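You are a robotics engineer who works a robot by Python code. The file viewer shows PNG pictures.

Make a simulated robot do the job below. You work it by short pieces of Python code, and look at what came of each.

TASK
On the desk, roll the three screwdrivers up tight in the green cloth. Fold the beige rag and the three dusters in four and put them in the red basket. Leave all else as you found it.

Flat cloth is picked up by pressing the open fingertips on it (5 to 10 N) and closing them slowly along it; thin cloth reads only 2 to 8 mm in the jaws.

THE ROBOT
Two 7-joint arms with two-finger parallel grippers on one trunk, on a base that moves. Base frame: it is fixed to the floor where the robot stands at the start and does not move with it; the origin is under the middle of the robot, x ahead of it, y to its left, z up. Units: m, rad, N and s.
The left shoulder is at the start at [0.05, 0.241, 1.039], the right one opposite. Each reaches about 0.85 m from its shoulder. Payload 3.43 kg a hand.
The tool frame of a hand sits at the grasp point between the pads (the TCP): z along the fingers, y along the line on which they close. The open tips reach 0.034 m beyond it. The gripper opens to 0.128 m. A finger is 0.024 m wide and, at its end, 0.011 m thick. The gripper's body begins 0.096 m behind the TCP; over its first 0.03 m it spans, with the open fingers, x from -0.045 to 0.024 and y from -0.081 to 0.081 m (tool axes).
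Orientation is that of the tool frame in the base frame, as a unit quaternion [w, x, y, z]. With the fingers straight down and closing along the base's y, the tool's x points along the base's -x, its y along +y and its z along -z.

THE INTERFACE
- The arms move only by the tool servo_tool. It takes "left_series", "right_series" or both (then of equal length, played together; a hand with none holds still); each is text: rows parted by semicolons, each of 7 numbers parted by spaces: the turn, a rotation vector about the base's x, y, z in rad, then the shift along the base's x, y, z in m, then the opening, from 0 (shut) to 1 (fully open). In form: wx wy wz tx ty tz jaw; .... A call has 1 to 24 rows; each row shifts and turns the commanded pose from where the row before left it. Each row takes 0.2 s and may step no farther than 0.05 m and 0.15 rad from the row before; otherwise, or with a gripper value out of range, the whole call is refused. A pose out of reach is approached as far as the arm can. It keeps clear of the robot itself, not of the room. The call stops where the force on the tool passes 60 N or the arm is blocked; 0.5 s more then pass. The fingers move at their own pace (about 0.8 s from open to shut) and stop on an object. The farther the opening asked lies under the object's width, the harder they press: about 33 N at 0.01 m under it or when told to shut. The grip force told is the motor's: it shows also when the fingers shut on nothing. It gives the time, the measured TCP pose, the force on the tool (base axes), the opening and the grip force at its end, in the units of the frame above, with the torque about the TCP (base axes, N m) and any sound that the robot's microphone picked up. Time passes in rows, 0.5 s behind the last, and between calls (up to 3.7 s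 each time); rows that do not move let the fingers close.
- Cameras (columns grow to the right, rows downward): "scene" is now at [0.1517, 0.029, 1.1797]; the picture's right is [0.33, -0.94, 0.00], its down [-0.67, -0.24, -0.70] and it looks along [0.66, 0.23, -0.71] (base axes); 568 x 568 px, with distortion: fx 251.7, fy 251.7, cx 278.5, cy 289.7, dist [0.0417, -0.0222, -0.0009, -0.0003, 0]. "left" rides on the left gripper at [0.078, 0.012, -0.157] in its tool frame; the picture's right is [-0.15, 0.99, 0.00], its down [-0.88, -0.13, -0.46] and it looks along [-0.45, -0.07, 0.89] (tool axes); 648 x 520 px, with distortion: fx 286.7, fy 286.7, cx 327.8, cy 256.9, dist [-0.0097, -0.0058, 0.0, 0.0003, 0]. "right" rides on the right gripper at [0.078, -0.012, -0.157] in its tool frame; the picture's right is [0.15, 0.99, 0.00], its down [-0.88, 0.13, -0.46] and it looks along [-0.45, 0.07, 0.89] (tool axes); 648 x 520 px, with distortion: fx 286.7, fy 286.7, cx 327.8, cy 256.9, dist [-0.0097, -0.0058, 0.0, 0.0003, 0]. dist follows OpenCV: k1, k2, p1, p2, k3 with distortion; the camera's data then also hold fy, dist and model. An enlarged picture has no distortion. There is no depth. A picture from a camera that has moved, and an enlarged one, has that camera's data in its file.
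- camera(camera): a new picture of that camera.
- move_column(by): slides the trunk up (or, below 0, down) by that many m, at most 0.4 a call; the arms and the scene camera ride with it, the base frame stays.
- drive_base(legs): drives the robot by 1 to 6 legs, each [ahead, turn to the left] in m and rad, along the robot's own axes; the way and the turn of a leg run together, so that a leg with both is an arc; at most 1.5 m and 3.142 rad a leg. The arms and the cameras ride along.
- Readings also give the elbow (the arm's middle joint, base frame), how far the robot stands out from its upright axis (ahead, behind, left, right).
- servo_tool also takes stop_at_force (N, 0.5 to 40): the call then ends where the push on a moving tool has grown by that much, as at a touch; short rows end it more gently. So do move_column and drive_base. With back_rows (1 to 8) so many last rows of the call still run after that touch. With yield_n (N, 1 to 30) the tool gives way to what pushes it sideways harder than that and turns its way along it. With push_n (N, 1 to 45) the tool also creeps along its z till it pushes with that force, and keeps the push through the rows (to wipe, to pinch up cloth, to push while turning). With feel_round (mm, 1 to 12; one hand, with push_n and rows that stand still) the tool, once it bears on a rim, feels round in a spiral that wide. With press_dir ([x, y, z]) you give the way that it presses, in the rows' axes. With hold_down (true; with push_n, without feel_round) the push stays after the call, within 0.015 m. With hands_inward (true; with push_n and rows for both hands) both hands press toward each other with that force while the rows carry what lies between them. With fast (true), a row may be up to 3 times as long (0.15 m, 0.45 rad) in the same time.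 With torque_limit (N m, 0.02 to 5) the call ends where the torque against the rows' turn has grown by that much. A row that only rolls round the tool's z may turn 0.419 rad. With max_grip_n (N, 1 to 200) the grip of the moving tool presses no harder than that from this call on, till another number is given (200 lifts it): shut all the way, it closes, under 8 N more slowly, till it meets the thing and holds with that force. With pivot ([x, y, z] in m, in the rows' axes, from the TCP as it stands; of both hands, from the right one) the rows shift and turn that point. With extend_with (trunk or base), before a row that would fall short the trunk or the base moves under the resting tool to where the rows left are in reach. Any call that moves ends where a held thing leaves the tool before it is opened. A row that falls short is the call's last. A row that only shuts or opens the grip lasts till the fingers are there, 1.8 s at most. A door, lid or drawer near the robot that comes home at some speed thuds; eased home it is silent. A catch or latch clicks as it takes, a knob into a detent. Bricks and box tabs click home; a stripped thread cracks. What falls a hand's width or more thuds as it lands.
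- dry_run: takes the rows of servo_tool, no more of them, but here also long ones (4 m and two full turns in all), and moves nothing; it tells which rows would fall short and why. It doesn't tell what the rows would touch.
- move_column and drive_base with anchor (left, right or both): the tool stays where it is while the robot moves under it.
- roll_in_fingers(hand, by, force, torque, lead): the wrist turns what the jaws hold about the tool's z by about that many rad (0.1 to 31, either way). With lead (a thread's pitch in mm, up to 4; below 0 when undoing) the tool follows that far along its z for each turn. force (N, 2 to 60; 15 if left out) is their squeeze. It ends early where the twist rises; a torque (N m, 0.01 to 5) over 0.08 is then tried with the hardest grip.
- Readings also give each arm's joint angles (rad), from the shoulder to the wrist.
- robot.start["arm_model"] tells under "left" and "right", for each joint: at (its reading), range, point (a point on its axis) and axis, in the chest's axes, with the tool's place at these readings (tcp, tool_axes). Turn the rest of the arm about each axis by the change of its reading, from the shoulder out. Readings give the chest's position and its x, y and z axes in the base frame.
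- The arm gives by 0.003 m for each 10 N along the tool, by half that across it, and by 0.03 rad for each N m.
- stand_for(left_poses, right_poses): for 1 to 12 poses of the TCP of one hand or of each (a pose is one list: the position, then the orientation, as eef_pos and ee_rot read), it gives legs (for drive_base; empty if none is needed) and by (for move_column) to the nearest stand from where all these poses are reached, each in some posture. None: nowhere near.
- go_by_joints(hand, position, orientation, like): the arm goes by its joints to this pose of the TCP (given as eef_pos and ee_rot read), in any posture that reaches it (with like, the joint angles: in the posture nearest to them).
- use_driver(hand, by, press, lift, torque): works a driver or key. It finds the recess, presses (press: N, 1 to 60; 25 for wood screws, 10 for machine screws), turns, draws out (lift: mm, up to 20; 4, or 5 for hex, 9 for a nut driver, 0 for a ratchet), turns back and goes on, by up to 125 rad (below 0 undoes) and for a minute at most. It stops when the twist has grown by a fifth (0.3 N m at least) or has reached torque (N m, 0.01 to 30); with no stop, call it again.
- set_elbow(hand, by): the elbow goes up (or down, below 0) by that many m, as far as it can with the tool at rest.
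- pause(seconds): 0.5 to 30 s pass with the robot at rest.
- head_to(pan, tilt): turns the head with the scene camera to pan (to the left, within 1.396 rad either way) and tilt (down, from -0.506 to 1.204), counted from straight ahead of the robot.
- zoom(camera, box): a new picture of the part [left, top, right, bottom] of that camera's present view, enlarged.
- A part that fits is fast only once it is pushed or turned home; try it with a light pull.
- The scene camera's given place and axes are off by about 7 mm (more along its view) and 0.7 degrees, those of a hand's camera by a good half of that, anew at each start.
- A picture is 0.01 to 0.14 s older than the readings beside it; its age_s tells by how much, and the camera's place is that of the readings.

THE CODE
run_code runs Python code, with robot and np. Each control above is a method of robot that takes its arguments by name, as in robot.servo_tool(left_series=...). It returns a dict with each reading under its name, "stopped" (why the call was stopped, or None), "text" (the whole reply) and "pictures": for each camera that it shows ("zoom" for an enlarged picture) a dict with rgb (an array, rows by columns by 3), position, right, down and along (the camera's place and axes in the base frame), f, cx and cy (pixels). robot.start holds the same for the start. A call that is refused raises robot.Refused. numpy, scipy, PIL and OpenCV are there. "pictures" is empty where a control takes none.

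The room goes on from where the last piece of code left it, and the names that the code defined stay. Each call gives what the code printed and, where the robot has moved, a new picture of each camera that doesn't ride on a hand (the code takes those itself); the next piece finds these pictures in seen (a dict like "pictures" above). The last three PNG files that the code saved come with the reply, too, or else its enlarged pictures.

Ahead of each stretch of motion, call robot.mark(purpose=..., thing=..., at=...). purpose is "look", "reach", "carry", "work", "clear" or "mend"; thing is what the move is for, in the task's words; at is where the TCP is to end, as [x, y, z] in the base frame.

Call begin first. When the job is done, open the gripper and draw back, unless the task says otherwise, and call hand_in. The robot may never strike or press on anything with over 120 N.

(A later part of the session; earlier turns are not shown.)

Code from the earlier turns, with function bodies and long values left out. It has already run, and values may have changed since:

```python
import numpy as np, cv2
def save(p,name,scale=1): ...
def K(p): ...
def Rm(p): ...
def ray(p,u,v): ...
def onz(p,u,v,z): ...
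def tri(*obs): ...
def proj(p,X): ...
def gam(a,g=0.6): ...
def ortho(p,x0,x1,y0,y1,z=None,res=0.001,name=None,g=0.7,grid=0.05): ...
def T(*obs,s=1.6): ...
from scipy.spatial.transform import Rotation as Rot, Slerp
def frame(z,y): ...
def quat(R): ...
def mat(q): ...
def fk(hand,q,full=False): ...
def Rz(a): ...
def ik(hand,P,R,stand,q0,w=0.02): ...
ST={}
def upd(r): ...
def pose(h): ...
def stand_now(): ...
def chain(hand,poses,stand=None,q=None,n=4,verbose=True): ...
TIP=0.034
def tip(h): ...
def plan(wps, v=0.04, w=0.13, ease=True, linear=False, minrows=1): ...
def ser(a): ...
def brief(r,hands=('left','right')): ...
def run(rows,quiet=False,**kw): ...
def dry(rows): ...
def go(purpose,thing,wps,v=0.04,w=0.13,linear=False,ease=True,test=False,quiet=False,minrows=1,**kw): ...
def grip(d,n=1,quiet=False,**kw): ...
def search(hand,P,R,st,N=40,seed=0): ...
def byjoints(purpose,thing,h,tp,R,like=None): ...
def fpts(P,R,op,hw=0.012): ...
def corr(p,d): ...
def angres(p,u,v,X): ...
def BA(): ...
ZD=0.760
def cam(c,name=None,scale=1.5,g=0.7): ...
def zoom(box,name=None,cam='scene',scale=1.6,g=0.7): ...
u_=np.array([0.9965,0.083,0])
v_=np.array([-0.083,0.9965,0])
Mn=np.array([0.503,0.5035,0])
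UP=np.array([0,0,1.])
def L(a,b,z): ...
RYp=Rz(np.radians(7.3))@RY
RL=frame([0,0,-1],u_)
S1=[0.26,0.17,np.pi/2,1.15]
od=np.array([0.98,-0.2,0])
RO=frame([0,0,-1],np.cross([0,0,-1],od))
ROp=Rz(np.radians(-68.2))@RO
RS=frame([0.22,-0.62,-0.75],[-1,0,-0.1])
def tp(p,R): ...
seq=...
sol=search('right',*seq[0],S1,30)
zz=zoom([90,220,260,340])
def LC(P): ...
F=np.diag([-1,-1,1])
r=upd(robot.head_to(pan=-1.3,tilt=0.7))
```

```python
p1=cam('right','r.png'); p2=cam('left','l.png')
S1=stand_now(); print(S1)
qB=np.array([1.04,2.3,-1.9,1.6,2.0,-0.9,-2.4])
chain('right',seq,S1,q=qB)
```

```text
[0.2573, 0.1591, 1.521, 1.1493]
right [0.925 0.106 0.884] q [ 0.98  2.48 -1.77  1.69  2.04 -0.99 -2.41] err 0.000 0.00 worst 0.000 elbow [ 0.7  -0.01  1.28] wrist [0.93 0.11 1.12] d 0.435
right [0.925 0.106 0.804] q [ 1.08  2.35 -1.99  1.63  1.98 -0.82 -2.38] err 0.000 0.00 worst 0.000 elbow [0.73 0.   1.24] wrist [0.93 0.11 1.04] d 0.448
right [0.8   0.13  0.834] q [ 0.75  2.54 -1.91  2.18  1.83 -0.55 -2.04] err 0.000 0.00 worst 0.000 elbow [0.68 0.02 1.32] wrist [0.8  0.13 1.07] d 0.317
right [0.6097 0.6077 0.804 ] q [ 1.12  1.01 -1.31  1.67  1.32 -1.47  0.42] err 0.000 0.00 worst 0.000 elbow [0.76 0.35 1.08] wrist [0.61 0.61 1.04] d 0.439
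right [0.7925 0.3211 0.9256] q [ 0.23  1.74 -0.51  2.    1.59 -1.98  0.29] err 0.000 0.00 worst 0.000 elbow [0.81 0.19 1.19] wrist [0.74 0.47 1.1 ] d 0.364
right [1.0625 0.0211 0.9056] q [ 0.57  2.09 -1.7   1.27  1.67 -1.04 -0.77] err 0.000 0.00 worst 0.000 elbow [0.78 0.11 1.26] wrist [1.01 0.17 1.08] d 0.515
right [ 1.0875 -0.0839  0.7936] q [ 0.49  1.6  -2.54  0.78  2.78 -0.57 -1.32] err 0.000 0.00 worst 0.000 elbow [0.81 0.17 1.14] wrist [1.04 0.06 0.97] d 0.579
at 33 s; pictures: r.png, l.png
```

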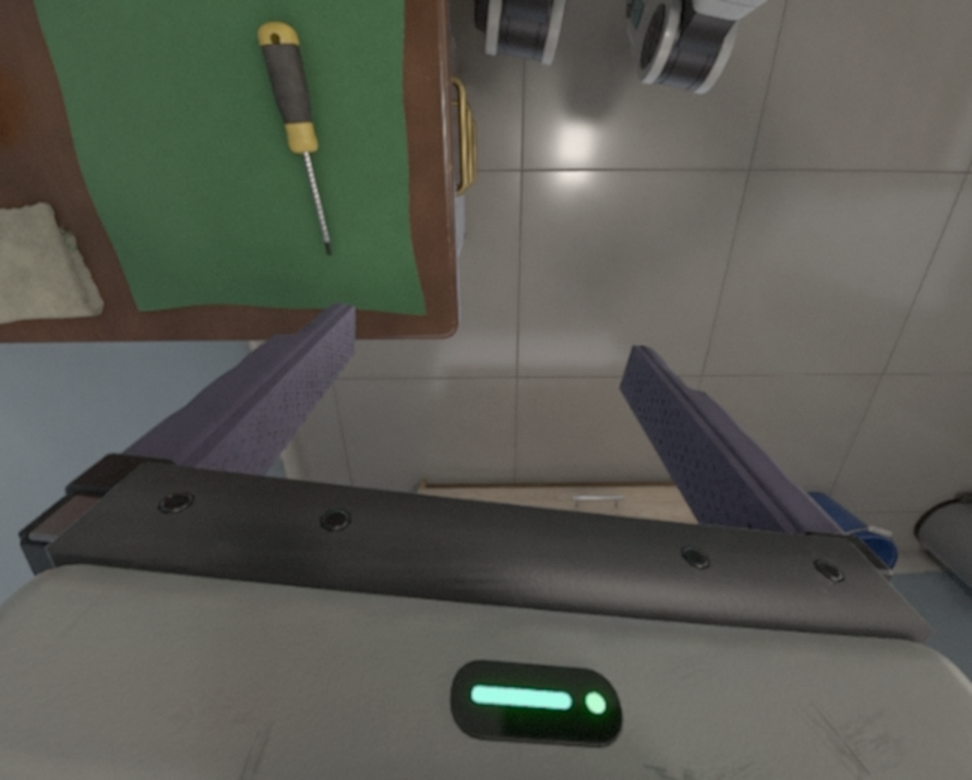

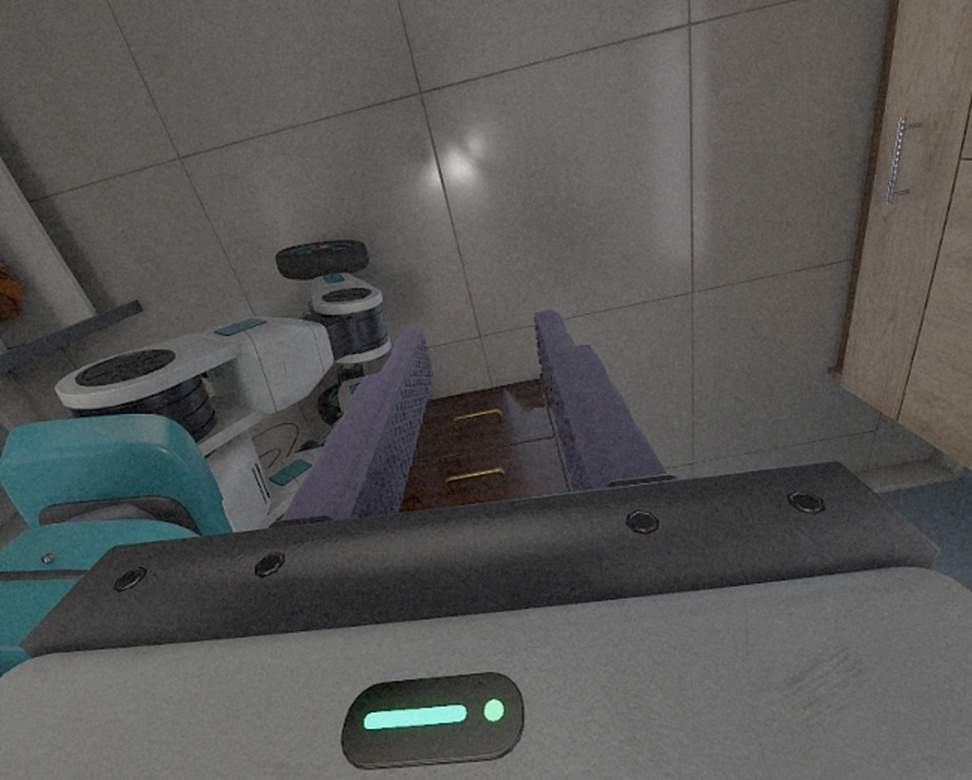

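```python
od=np.array([0.98,-0.2,0]); od/=np.linalg.norm(od)
RO=frame(od*np.sin(0.2)-UP*np.cos(0.2),np.cross([0,0,-1],od)); ROp=Rz(np.radians(-68.2))@RO
hov=np.array([0.88,0.125,0.90])
q,e,er,pts=ik('right',*tp(hov,RO),S1,qB); q,e,er,pts=ik('right',*tp(hov,RO),S1,q); print(q,e,er,pts[3])
def jpath(h,q1,st=None):
    st=stand_now() if st is None else st
    q0=np.array(ST[h+'_joint angles']); Rc=Rz(st[2]); C=np.array([st[0],st[1],st[3]])
    for t in np.linspace(0,1,9):
        P,R,pts=fk(h,q0+t*(q1-q0),True); print(np.round(Rc@(P+TIP*R[:,2])+C,2),np.round(Rc@pts[5]+C,2),np.round(Rc@pts[3]+C,2))
jpath('right',q); qO=q
```

```text
[ 0.1267  2.5356 -1.6828  1.9971  2.8323 -0.415  -2.8047] 0.029474522946893716 0.08403043601144242 [0.6918 0.1545 1.3905]
[0.42 0.57 1.07] [0.42 0.57 1.34] [0.67 0.42 1.29]
[0.36 0.5  1.05] [0.52 0.6  1.24] [0.73 0.4  1.21]
[0.35 0.52 1.1 ] [0.61 0.59 1.14] [0.77 0.34 1.16]
[0.44 0.62 1.1 ] [0.69 0.54 1.05] [0.8  0.27 1.13]
[0.6  0.67 1.  ] [0.76 0.45 0.99] [0.81 0.2  1.14]
[0.78 0.59 0.86] [0.81 0.35 0.97] [0.8  0.14 1.18]
[0.89 0.41 0.78] [0.84 0.25 0.99] [0.78 0.11 1.25]
[0.92 0.22 0.8 ] [0.86 0.18 1.06] [0.74 0.11 1.33]
[0.89 0.12 0.88] [0.86 0.15 1.14] [0.69 0.15 1.39]
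at 33 s; pictures: none, as the robot has not moved
```

```python
RO=frame(-UP,np.cross([0,0,-1],od)); ROp=Rz(np.radians(-68.2))@RO
hov=np.array([0.88,0.25,0.93])
q,e,er,pts=ik('right',*tp(hov,RO),S1,np.array([1.5,1.9,-1.6,1.7,1.7,-1.4,-1.8])); q,e,er,pts=ik('right',*tp(hov,RO),S1,q); print(q,e,er,pts[3])
jpath('right',q); qO=q
chain('right',seq,S1,q=q)
```

```text
[ 1.4366  2.3234 -1.3767  1.9043  1.6891 -1.6309 -1.8259] 1.277574505426479e-09 8.521492195228786e-09 [ 0.7304 -0.0098  1.1796]
[0.42 0.57 1.07] [0.42 0.57 1.34] [0.67 0.42 1.29]
[0.34 0.56 1.11] [0.5  0.58 1.32] [0.72 0.39 1.25]
[0.33 0.62 1.22] [0.59 0.58 1.29] [0.76 0.35 1.21]
[0.45 0.71 1.3 ] [0.67 0.55 1.26] [0.79 0.29 1.18]
[0.65 0.76 1.3 ] [0.74 0.52 1.23] [0.81 0.23 1.16]
[0.85 0.73 1.21] [0.8  0.46 1.21] [0.81 0.17 1.15]
[0.97 0.6  1.07] [0.84 0.4  1.2 ] [0.8  0.1  1.15]
[0.97 0.42 0.96] [0.87 0.32 1.19] [0.77 0.04 1.16]
[0.88 0.25 0.93] [0.88 0.25 1.2 ] [ 0.73 -0.01  1.18]
right [0.925 0.106 0.884] q [ 1.35  2.54 -1.71  1.69  1.73 -1.29 -2.3 ] err 0.000 0.00 worst 0.000 elbow [ 0.68 -0.05  1.2 ] wrist [0.93 0.11 1.12] d 0.435
right [0.925 0.106 0.804] q [ 1.46  2.47 -1.94  1.63  1.64 -1.13 -2.29] err 0.000 0.00 worst 0.000 elbow [ 0.7  -0.04  1.17] wrist [0.93 0.11 1.04] d 0.448
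right [0.8   0.13  0.834] q [ 0.75  2.54 -1.91  2.18  1.83 -0.55 -2.04] err 0.000 0.00 worst 0.000 elbow [0.68 0.02 1.32] wrist [0.8  0.13 1.07] d 0.317
right [0.6097 0.6077 0.804 ] q [ 1.12  1.01 -1.31  1.67  1.32 -1.47  0.42] err 0.000 0.00 worst 0.000 elbow [0.76 0.35 1.08] wrist [0.61 0.61 1.04] d 0.439
right [0.7925 0.3211 0.9256] q [ 0.23  1.74 -0.51  2.    1.59 -1.98  0.29] err 0.000 0.00 worst 0.000 elbow [0.81 0.19 1.19] wrist [0.74 0.47 1.1 ] d 0.364
right [1.0625 0.0211 0.9056] q [ 0.57  2.09 -1.7   1.27  1.67 -1.04 -0.77] err 0.000 0.00 worst 0.000 elbow [0.78 0.11 1.26] wrist [1.01 0.17 1.08] d 0.515
right [ 1.0875 -0.0839  0.7936] q [ 0.49  1.6  -2.54  0.78  2.78 -0.57 -1.32] err 0.000 0.00 worst 0.000 elbow [0.81 0.17 1.14] wrist [1.04 0.06 0.97] d 0.579
at 33 s; pictures: none, as the robot has not moved
```

```python
r=byjoints('reach','orange screwdriver','right',hov,RO,qO)
p=cam('right','r.png'); pr3=p
GO=np.array([0.922,0.107,0.770])
go('reach','orange screwdriver',{'right':[(GO+[-0.003,0.01,0.06],RO,0.06),(GO,RO,0.06)]},test=True)
ortho(p,0.75,1.2,-0.15,0.4,name='o.png',res=0.0006)
```

```text
right tip [0.8799 0.2498 0.9304] z [-0. -0. -1.] y [-0.2  -0.98  0.  ] F [-0.5, 2.1, -1.9] open 0.128 grip 0.1 q [ 1.4   2.32 -1.37  1.9   1.7  -1.61 -1.83] elb [0.731, -0.01, 1.187]
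t 38.2 stopped None chest z 1.1506 ['stops so far: 1']
8 rows every row is in reach
at 38 s; pictures: scene, r.png, o.png
```

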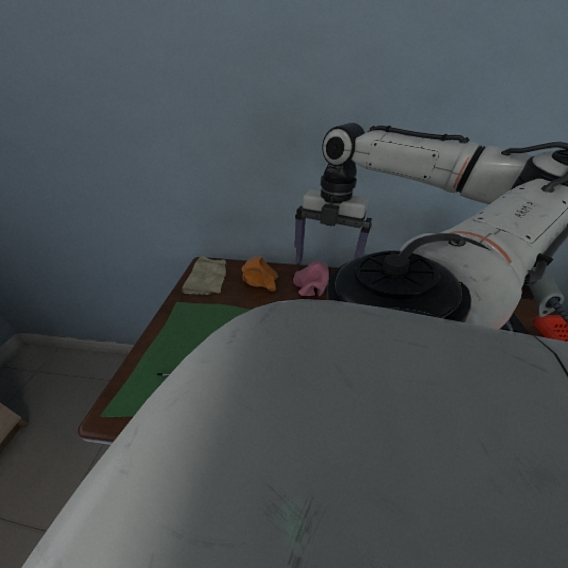

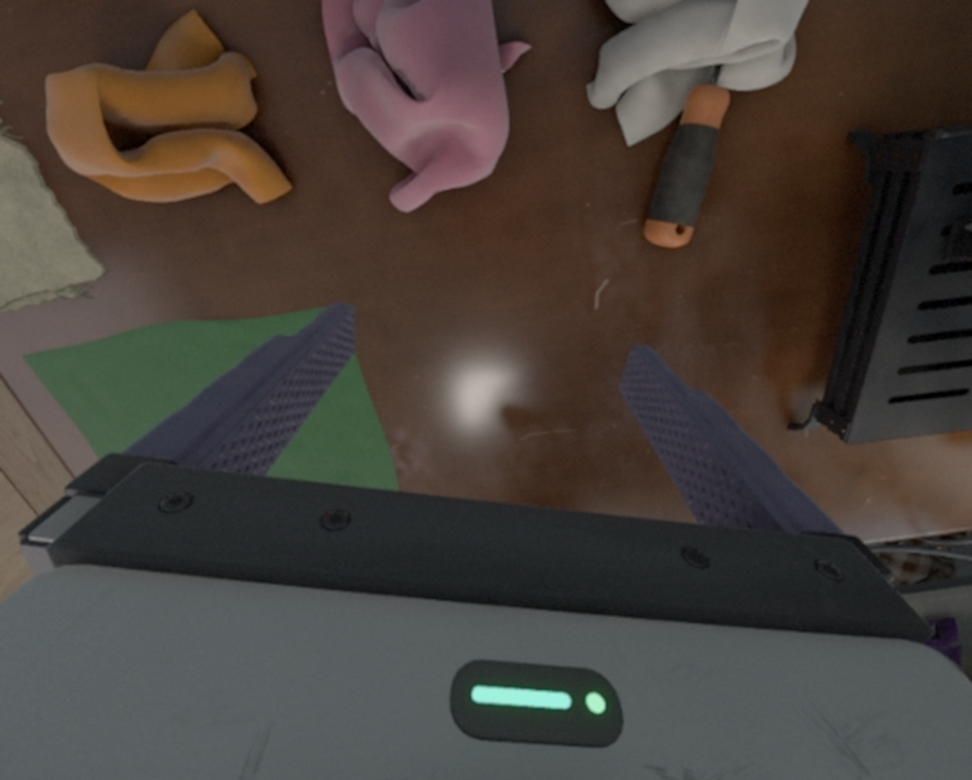

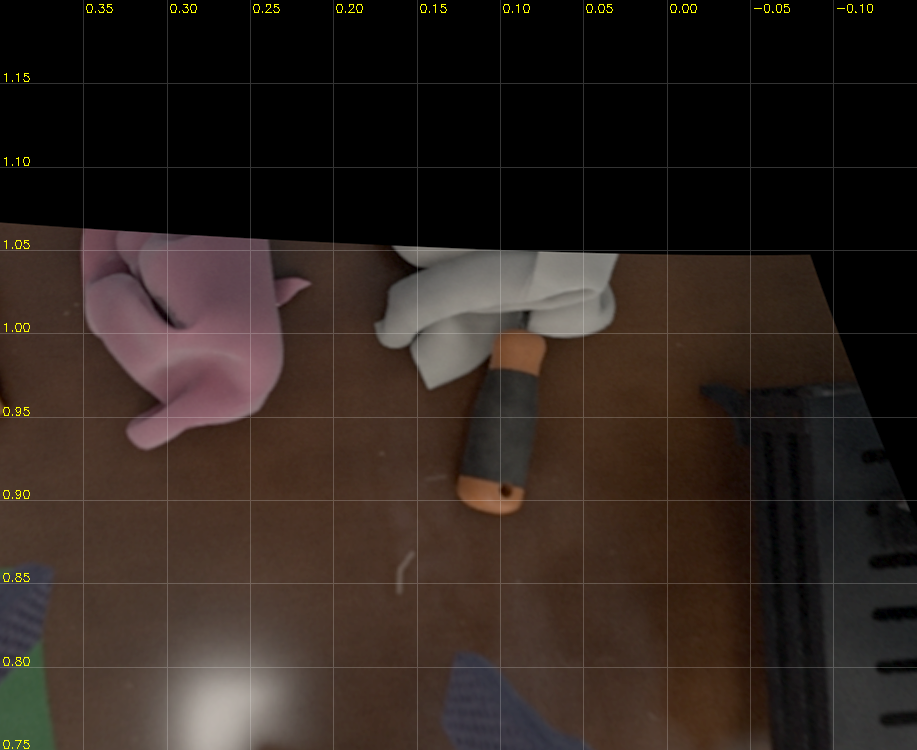

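```python
GO=np.array([0.923,0.1085,0.769])
r=go('reach','orange screwdriver',{'right':[(GO+[-0.003,0.01,0.06],RO,0.06),(GO,RO,0.06)]},v=[0.04,0.022])
pr4=cam('right','r.png')
r=grip({'right':0.0},max_grip_n=30)
pr5=cam('right','r2.png')
Op=L(0.1125,0.096,0.0105)
# keep it parallel to the yellow one, which lies 2.7 deg off the cloth's cross direction
ROp=Rz(np.radians(-82.0+11.5))@RO
Op=L(0.1205,0.098,0.0108)
W={'right':[(GO-0.045*od+[0,0,0.012],RO,None),(GO-0.09*od+[0,0.03,0.035],Rz(0.15)@RO,None),([0.76,0.33,0.86],Rz(-0.4)@RO,None),(Op+[0.012,-0.01,0.055],ROp,None),(Op,ROp,None)]}
go('carry','orange screwdriver',W,test=True)
```

```text
right tip [0.923  0.1082 0.7686] z [ 0.    0.01 -1.  ] y [-0.2  -0.98 -0.01] F [1.5, 1.0, 0.3] open 0.0593 grip 0.0 q [ 1.53  2.48 -1.93  1.64  1.58 -1.18 -2.28] elb [0.692, -0.048, 1.153]
t 40.6 stopped None chest z 1.1495 ["right joints allow a turn about the tool's z of: [5.236, -0.698]", 'stops so far: 1']
right tip [0.923  0.1084 0.7687] z [ 0.    0.01 -1.  ] y [-0.2  -0.98 -0.01] F [1.6, 1.0, 0.3] open 0.0326 grip 33.2 q [ 1.53  2.48 -1.93  1.64  1.58 -1.18 -2.28] elb [0.692, -0.048, 1.153]
t 41.4 stopped None chest z 1.1495 ["right joints allow a turn about the tool's z of: [5.236, -0.698]", 'stops so far: 1']
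19 rows every row is in reach
at 41 s; pictures: scene, r.png, r2.png
```

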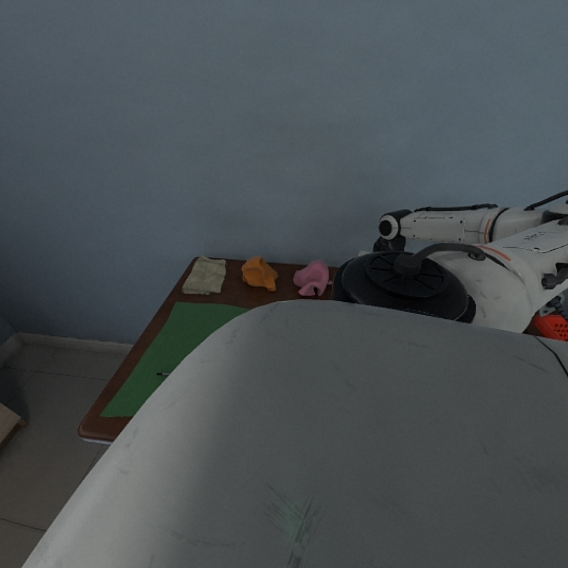

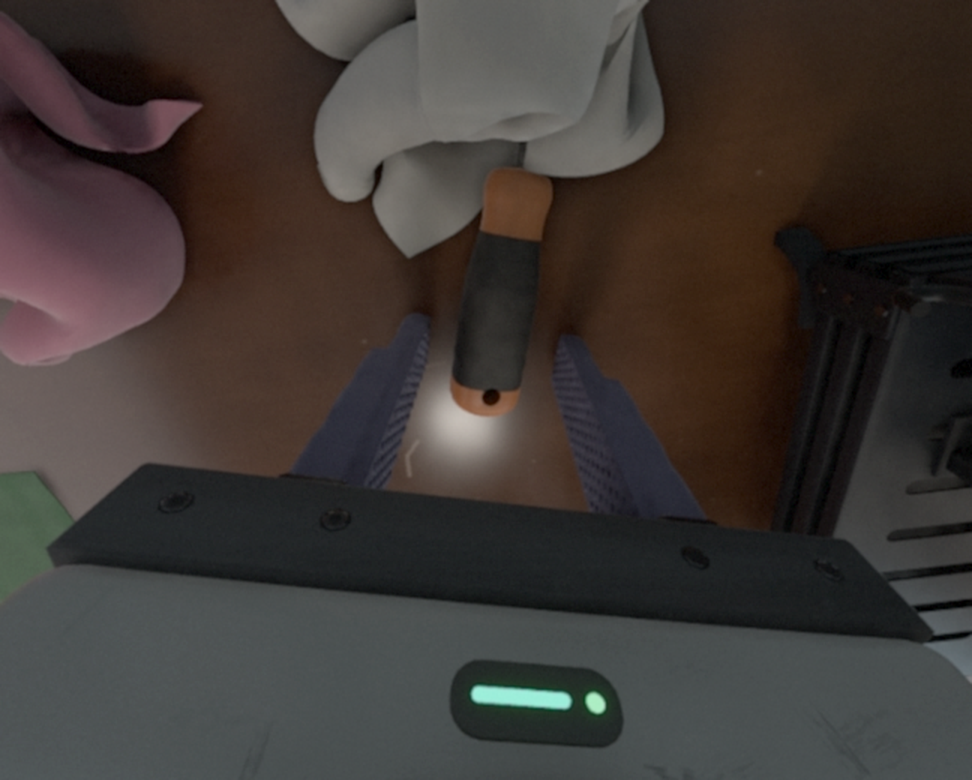

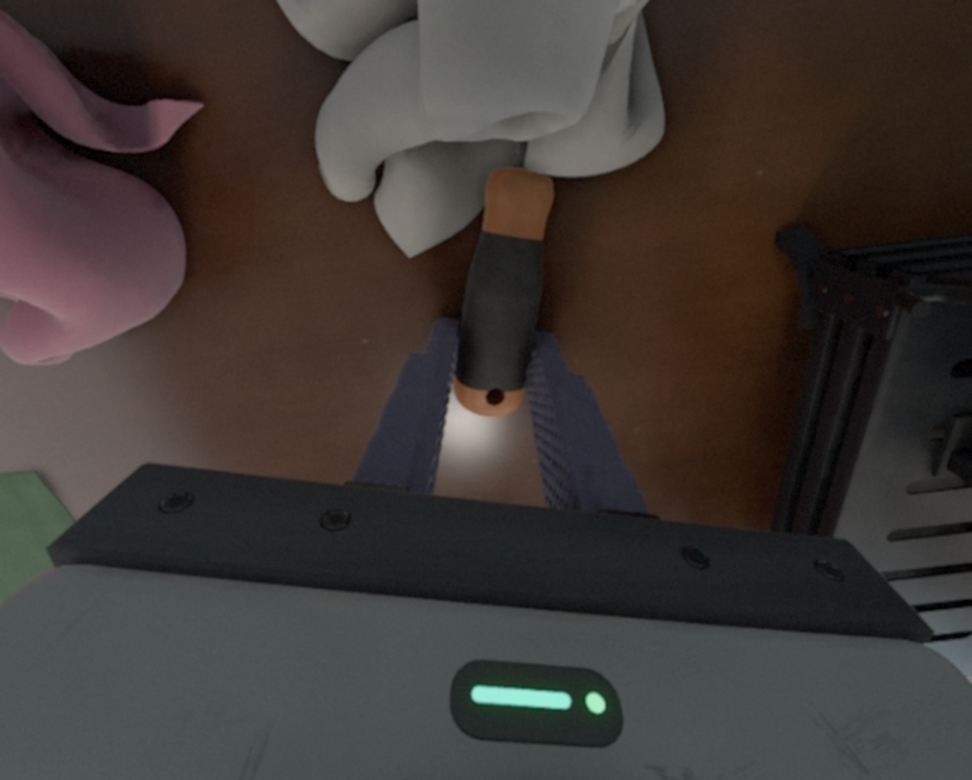

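```python
W1={'right':[(GO-0.05*od+[0,0,0.004],RO,None),(GO-0.105*od+[0,0.02,0.012],Rz(0.0)@RO,None)]}
go('carry','orange screwdriver',W1,test=True)
r=go('carry','orange screwdriver',W1,v=0.025)
pr6=cam('right','r.png')
```

```text
5 rows every row is in reach
right tip [0.8199 0.1502 0.7806] z [ 0. -0. -1.] y [-0.2  -0.98  0.  ] F [0.5, -0.4, -1.1] open 0.0326 grip 33.5 q [ 1.    2.48 -1.92  2.11  1.65 -0.75 -1.91] elb [0.696, -0.014, 1.27]
t 43.2 stopped None chest z 1.1495 ["right joints allow a turn about the tool's z of: [5.76, -1.047]", 'stops so far: 1']
at 43 s; pictures: scene, r.png
```

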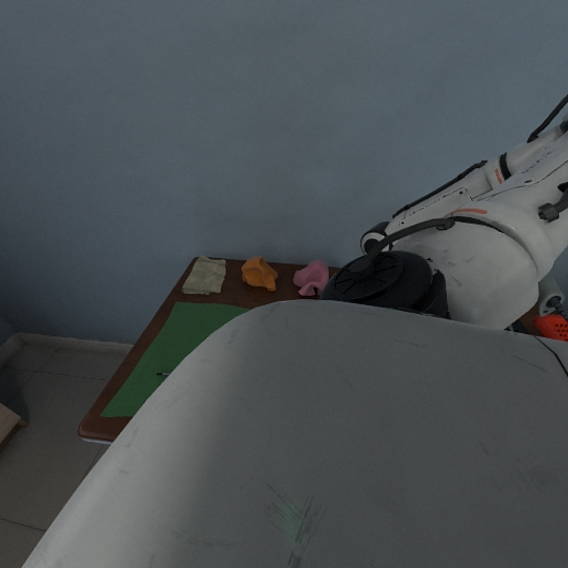

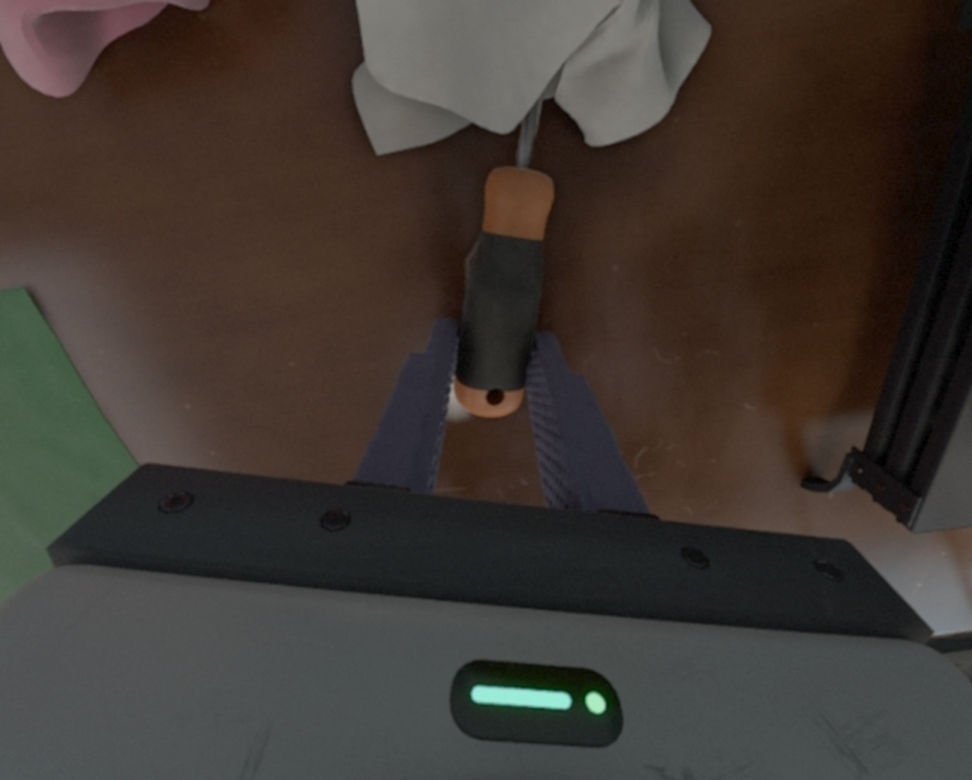

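```python
W1={'right':[([0.77,0.18,0.773],Rz(-0.2)@RO,None),([0.715,0.25,0.773],Rz(-0.52)@RO,None)]}
go('carry','orange screwdriver',W1,test=True)
r=go('carry','orange screwdriver',W1,v=0.04)
pr6=cam('right','r.png')
```

```text
6 rows every row is in reach
right tip [0.7153 0.2503 0.7733] z [ 0.01  0.   -1.  ] y [-0.65 -0.76 -0.01] F [0.6, -0.3, -1.3] open 0.0326 grip 33.0 q [ 0.96  2.25 -1.79  2.45  1.23 -0.83 -0.62] elb [0.745, 0.033, 1.249]
t 44.8 stopped None chest z 1.1496 ["right joints allow a turn about the tool's z of: [3.84, -5.236]", 'stops so far: 1']
at 45 s; pictures: scene, r.png
```

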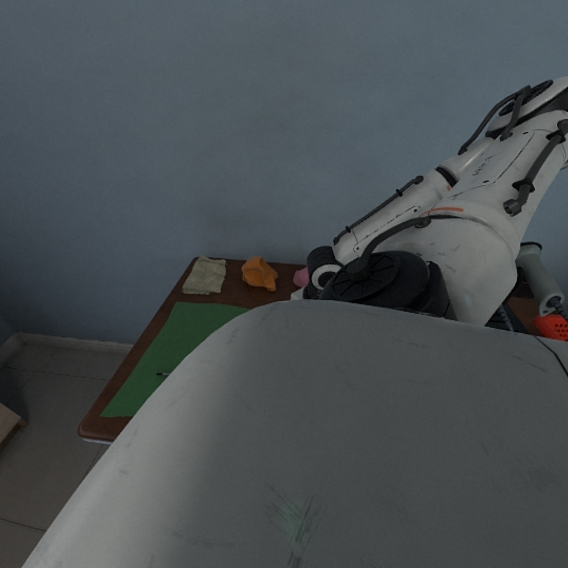

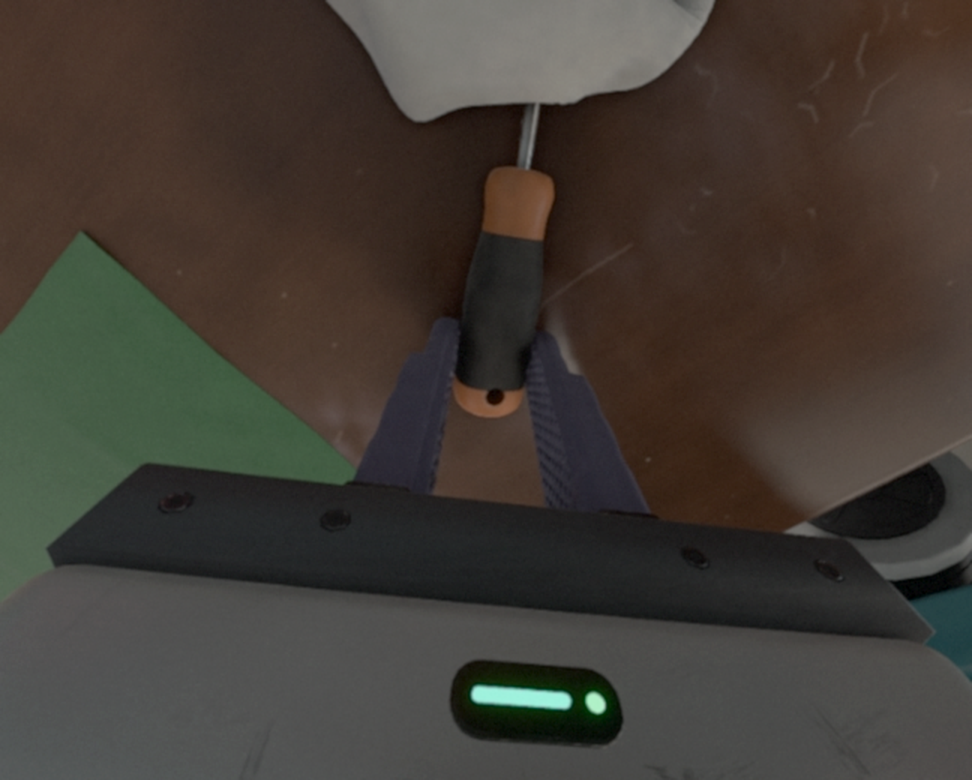

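```python
P,R=pose('right'); t0=tip('right'); d=R[:,0]; bt=t0+0.175*d
def pitched(a,lift,shift=np.zeros(3)):
    Q=Rot.from_rotvec(-R[:,1]*a).as_matrix(); return (bt+Q@(t0-bt)+[0,0,lift]+shift,Q@R,None)
print(pitched(1.0,0)[1][:,0])
W1={'right':[pitched(0.5,0.004,-0.02*d),pitched(1.05,0.02,-0.05*d),pitched(1.1,0.09,-0.09*d)]}
go('work','orange screwdriver',W1,test=True)
chain('right',[tp(p,R_) for p,R_,_ in W1['right']])
```

```text
[ 0.413  -0.3515 -0.8402]
12 rows every row is in reach
right [0.7281 0.2384 0.8911] q [ 0.69  2.54 -1.74  2.18  2.7  -0.76 -2.12] err 0.000 0.00 worst 0.000 elbow [0.69 0.03 1.34] wrist [0.81 0.16 1.1 ] d 0.318
right [0.7654 0.2058 0.9622] q [ 1.19  2.52 -1.9   1.65  2.83 -1.56 -2.22] err 0.000 0.00 worst 0.000 elbow [ 0.69 -0.04  1.23] wrist [0.92 0.07 1.08] d 0.443
right [0.7416 0.2264 1.0348] q [ 1.27  2.54 -1.68  1.7   2.83 -1.7  -1.95] err 0.014 0.08 worst 0.014 elbow [ 0.68 -0.05  1.22] wrist [0.93 0.11 1.13] d 0.434
at 45 s; pictures: scene
```

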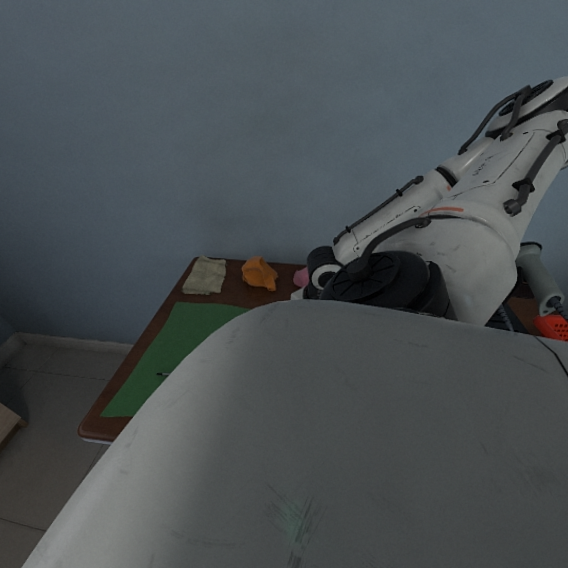

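```python
W1={'right':[pitched(0.5,0.004,-0.02*d+[0,0.01,0]),pitched(1.0,0.02,-0.05*d+[0,0.03,0]),pitched(1.05,0.09,-0.09*d+[0,0.06,0])]}
go('work','orange screwdriver',W1,test=True)
r=go('work','orange screwdriver',W1,v=0.04)
pr6=cam('right','r.png')
```

```text
12 rows every row is in reach
right tip [0.7129 0.3107 1.0151] z [-0.66  0.57 -0.5 ] y [-0.65 -0.76  0.  ] F [0.7, 1.1, -2.8] open 0.0326 grip 33.0 q [ 1.4   2.54 -1.58  1.88  2.72 -1.5  -1.69] elb [0.68, -0.054, 1.191]
t 47.6 stopped None chest z 1.1491 ["right joints allow a turn about the tool's z of: [4.712, -1.92]", 'stops so far: 1']
at 48 s; pictures: scene, r.png
```

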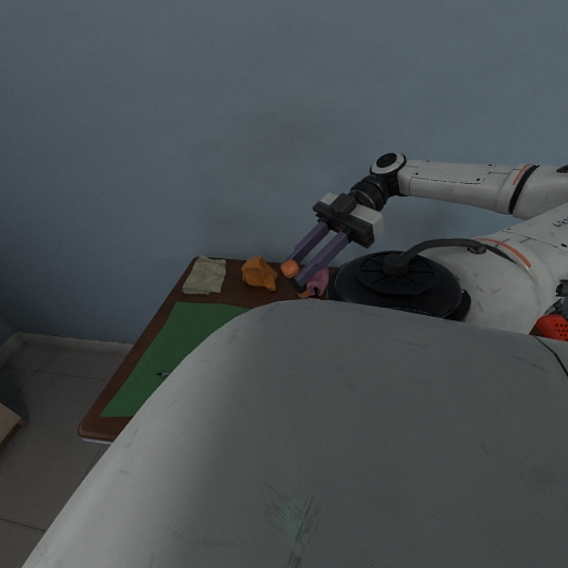

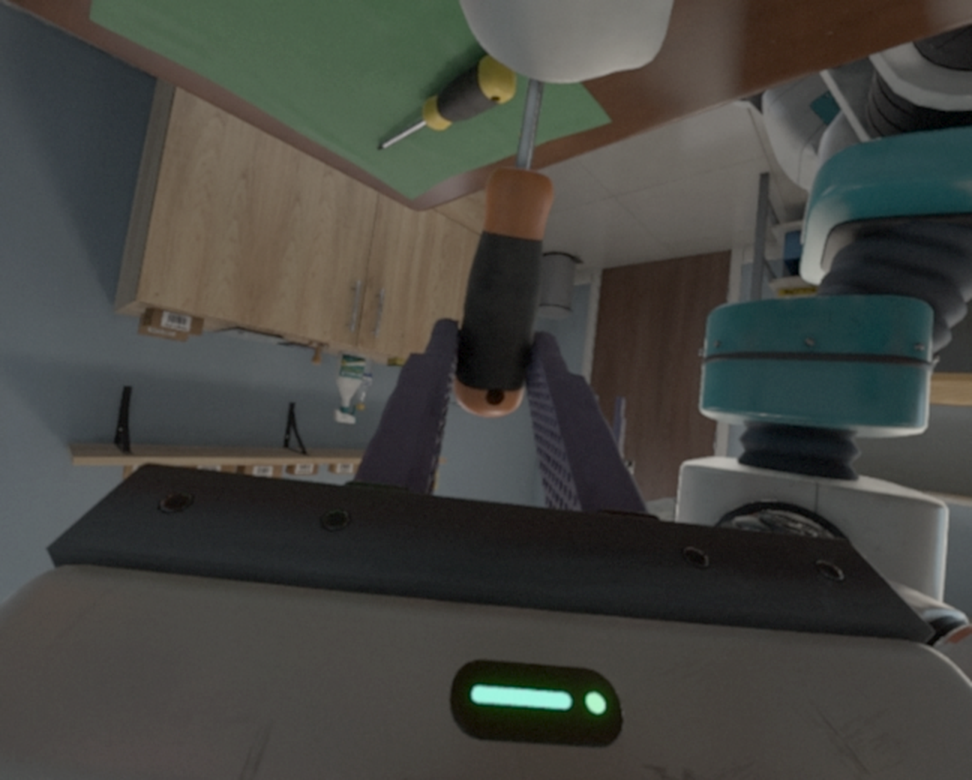

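```python
zoom([260,230,360,330],'z.png')
zoom([270,0,470,140],'z2.png',cam='right')
```

```text
at 48 s; pictures: z.png, z2.png
```

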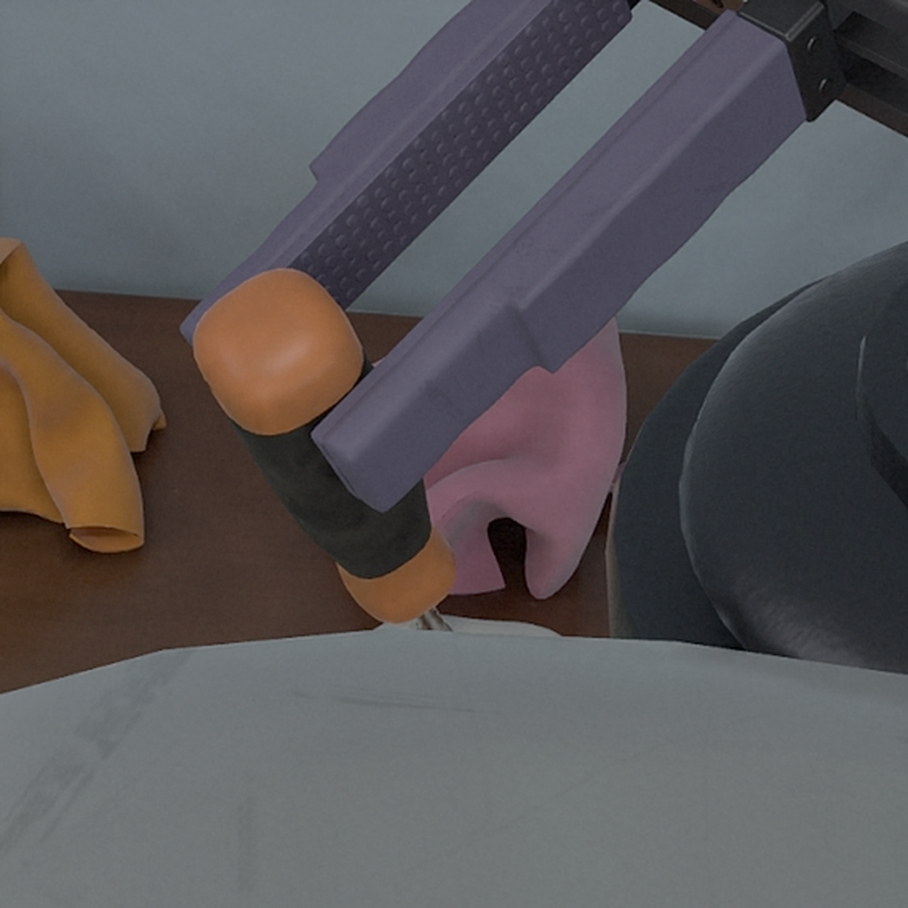

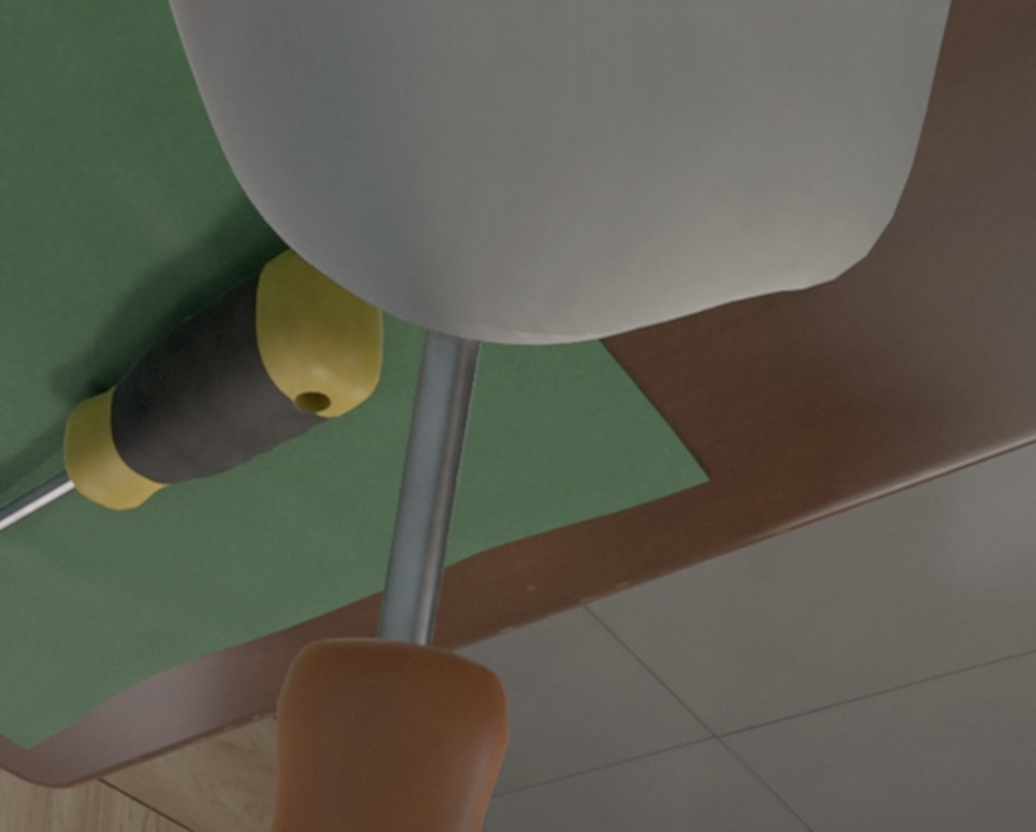

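```python
Rv=frame([-0.68,0.73,-0.02],np.cross([-0.68,0.73,0],[0,0,-1])); print(Rv[:,0])
W1={'right':[([0.745,0.30,0.985],Rv,None)]}
go('mend','orange screwdriver',W1,test=True)
chain('right',[tp([0.745,0.30,0.985],Rv),tp([0.745,0.30,1.10],Rv)])
```

```text
[ 0.0137 -0.0147 -0.9998]
6 rows every row is in reach
right [0.7682 0.2751 0.9857] q [ 1.88  2.54 -1.99  1.53  2.83 -1.72 -1.82] err 0.001 0.01 worst 0.001 elbow [ 0.68 -0.04  1.07] wrist [0.93 0.1  0.99] d 0.468
right [0.7682 0.2751 1.1007] q [ 1.97  2.54 -1.61  1.62  2.83 -1.77 -1.37] err 0.006 0.03 worst 0.007 elbow [ 0.68 -0.04  1.05] wrist [0.94 0.11 1.11] d 0.449
at 48 s; pictures: scene
```

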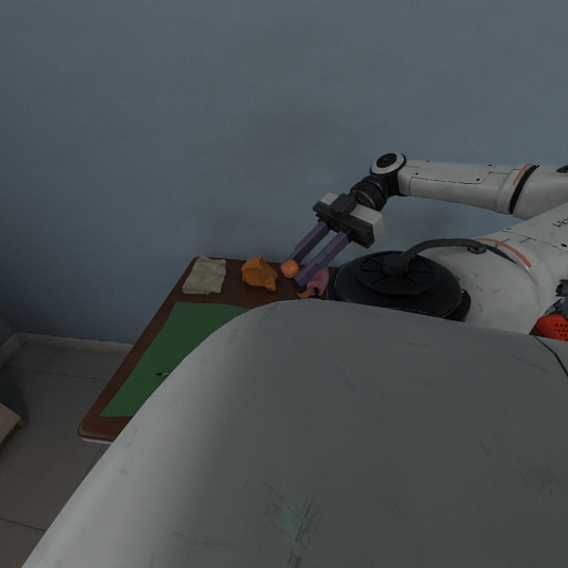

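```python
W1={'right':[([0.745,0.295,1.03],Rv,None)]}
r=go('mend','orange screwdriver',W1,v=0.04,w=0.148,ease=False)
pr6=cam('right','r.png'); zoom([260,220,360,320],'z.png')
```

```text
right tip [0.7434 0.2965 1.029 ] z [-0.69  0.72 -0.05] y [-0.72 -0.69 -0.  ] F [0.2, 1.5, -1.5] open 0.0326 grip 32.9 q [ 1.82  2.56 -1.84  1.61  2.86 -1.72 -1.7 ] elb [0.675, -0.053, 1.083]
t 49.5 stopped None chest z 1.1484 ["right joints allow a turn about the tool's z of: [4.712, -1.222]", 'stops so far: 1']
at 50 s; pictures: scene, r.png, z.png
```

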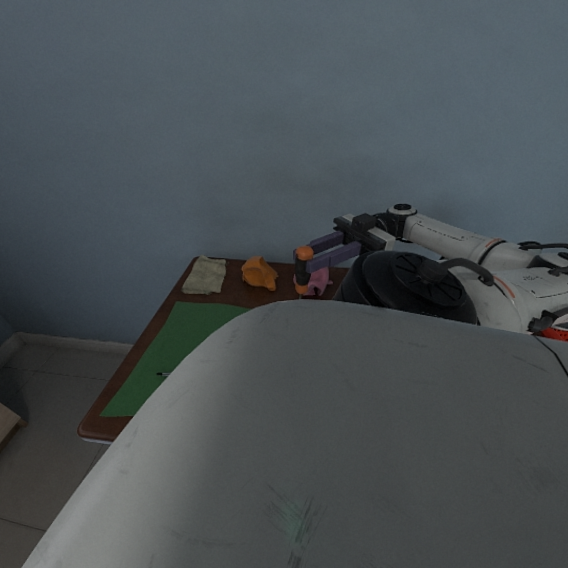

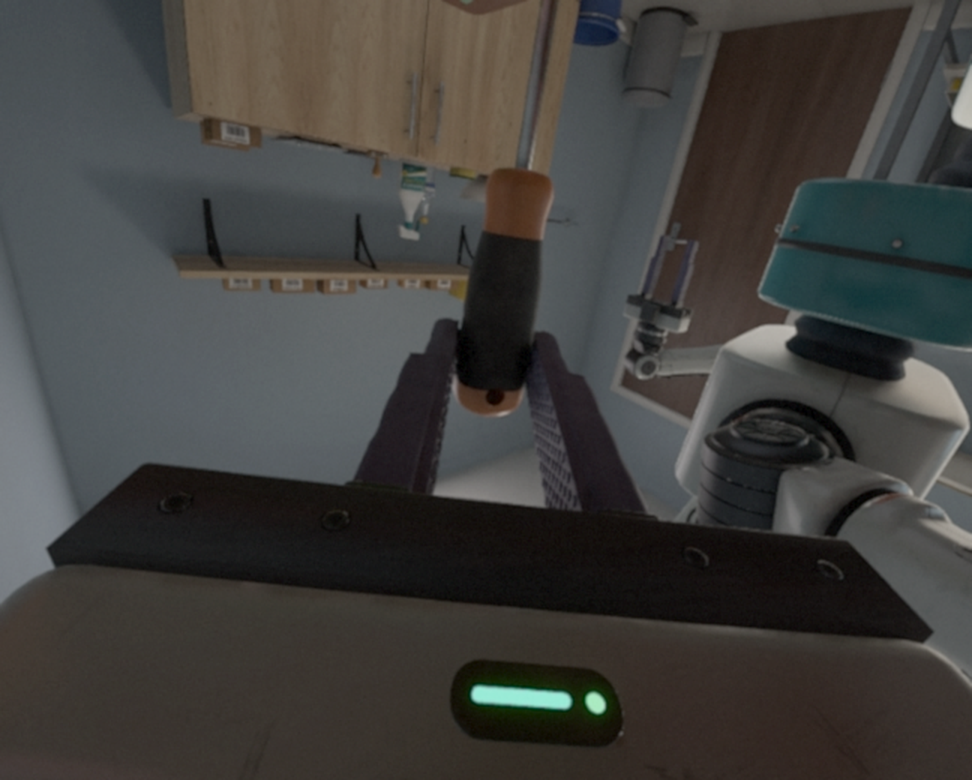

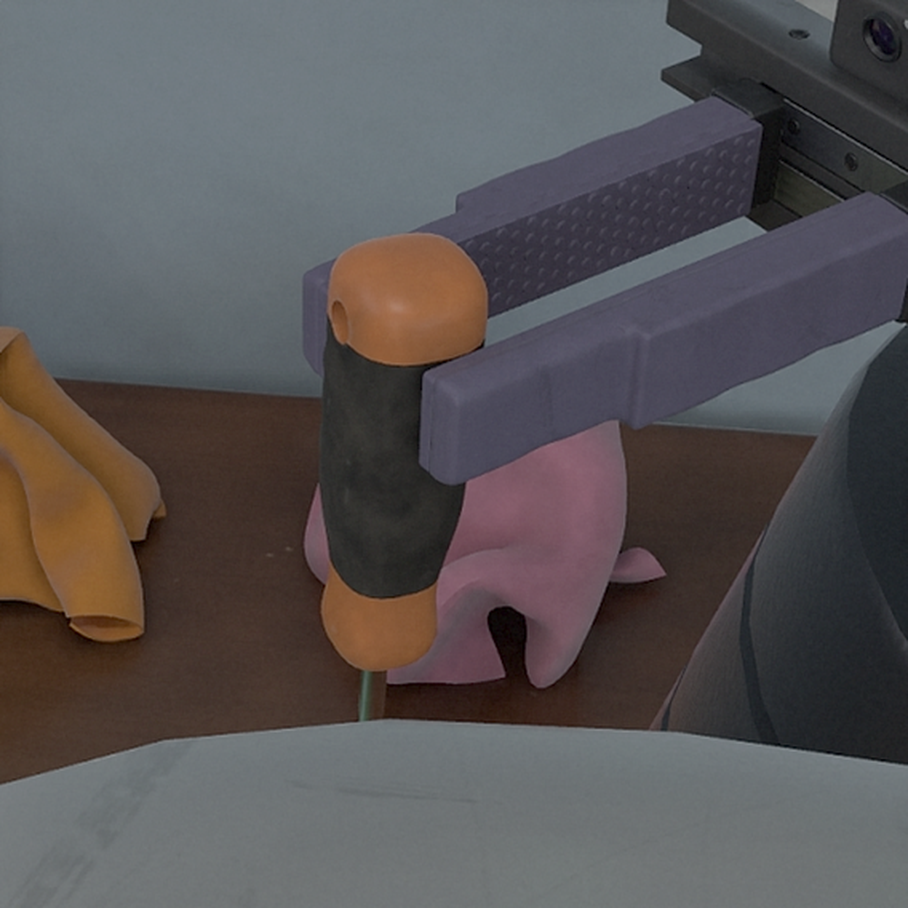

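```python
Rmid=Slerp([0,1],Rot.from_matrix([Rv,ROp]))(0.4).as_matrix()
W={'right':[([0.68,0.42,1.03],Rmid,None),(Op+[0.008,-0.005,0.05],ROp,None)]}
go('carry','orange screwdriver',W,test=True)
r=go('carry','orange screwdriver',W,v=0.045)
pr7=cam('right','r.png'); ortho(pr7,0.45,0.95,0.2,0.72,name='o.png',res=0.0006)
```

```text
14 rows right hand would fall short: row 2 (row 2: joint 2, 5 at its end (1 is at the shoulder); short by 0.009 m and 0.035 rad; another posture of the arm reaches the last pose; with extend_with the robot looks for a place from which the rows are in reach)
right tip [0.7303 0.3242 1.0285] z [-0.65  0.74 -0.17] y [-0.75 -0.66  0.03] F [0.8, 1.4, -1.2] open 0.0326 grip 33.0 q [ 1.67  2.56 -1.79  1.76  2.86 -1.53 -1.68] elb [0.674, -0.06, 1.12]
t 51.7 stopped None chest z 1.1494 ['right hand out of reach, approached as far as the arm can: row 2 (row 2: joint 2, 5 at its end (1 is at the shoulder); short by 0.009 m and 0.035 rad)', "right joints allow a turn about the tool's z of: [4.538, -1.222]", 'stops so far: 1']
at 52 s; pictures: scene, r.png, o.png
```

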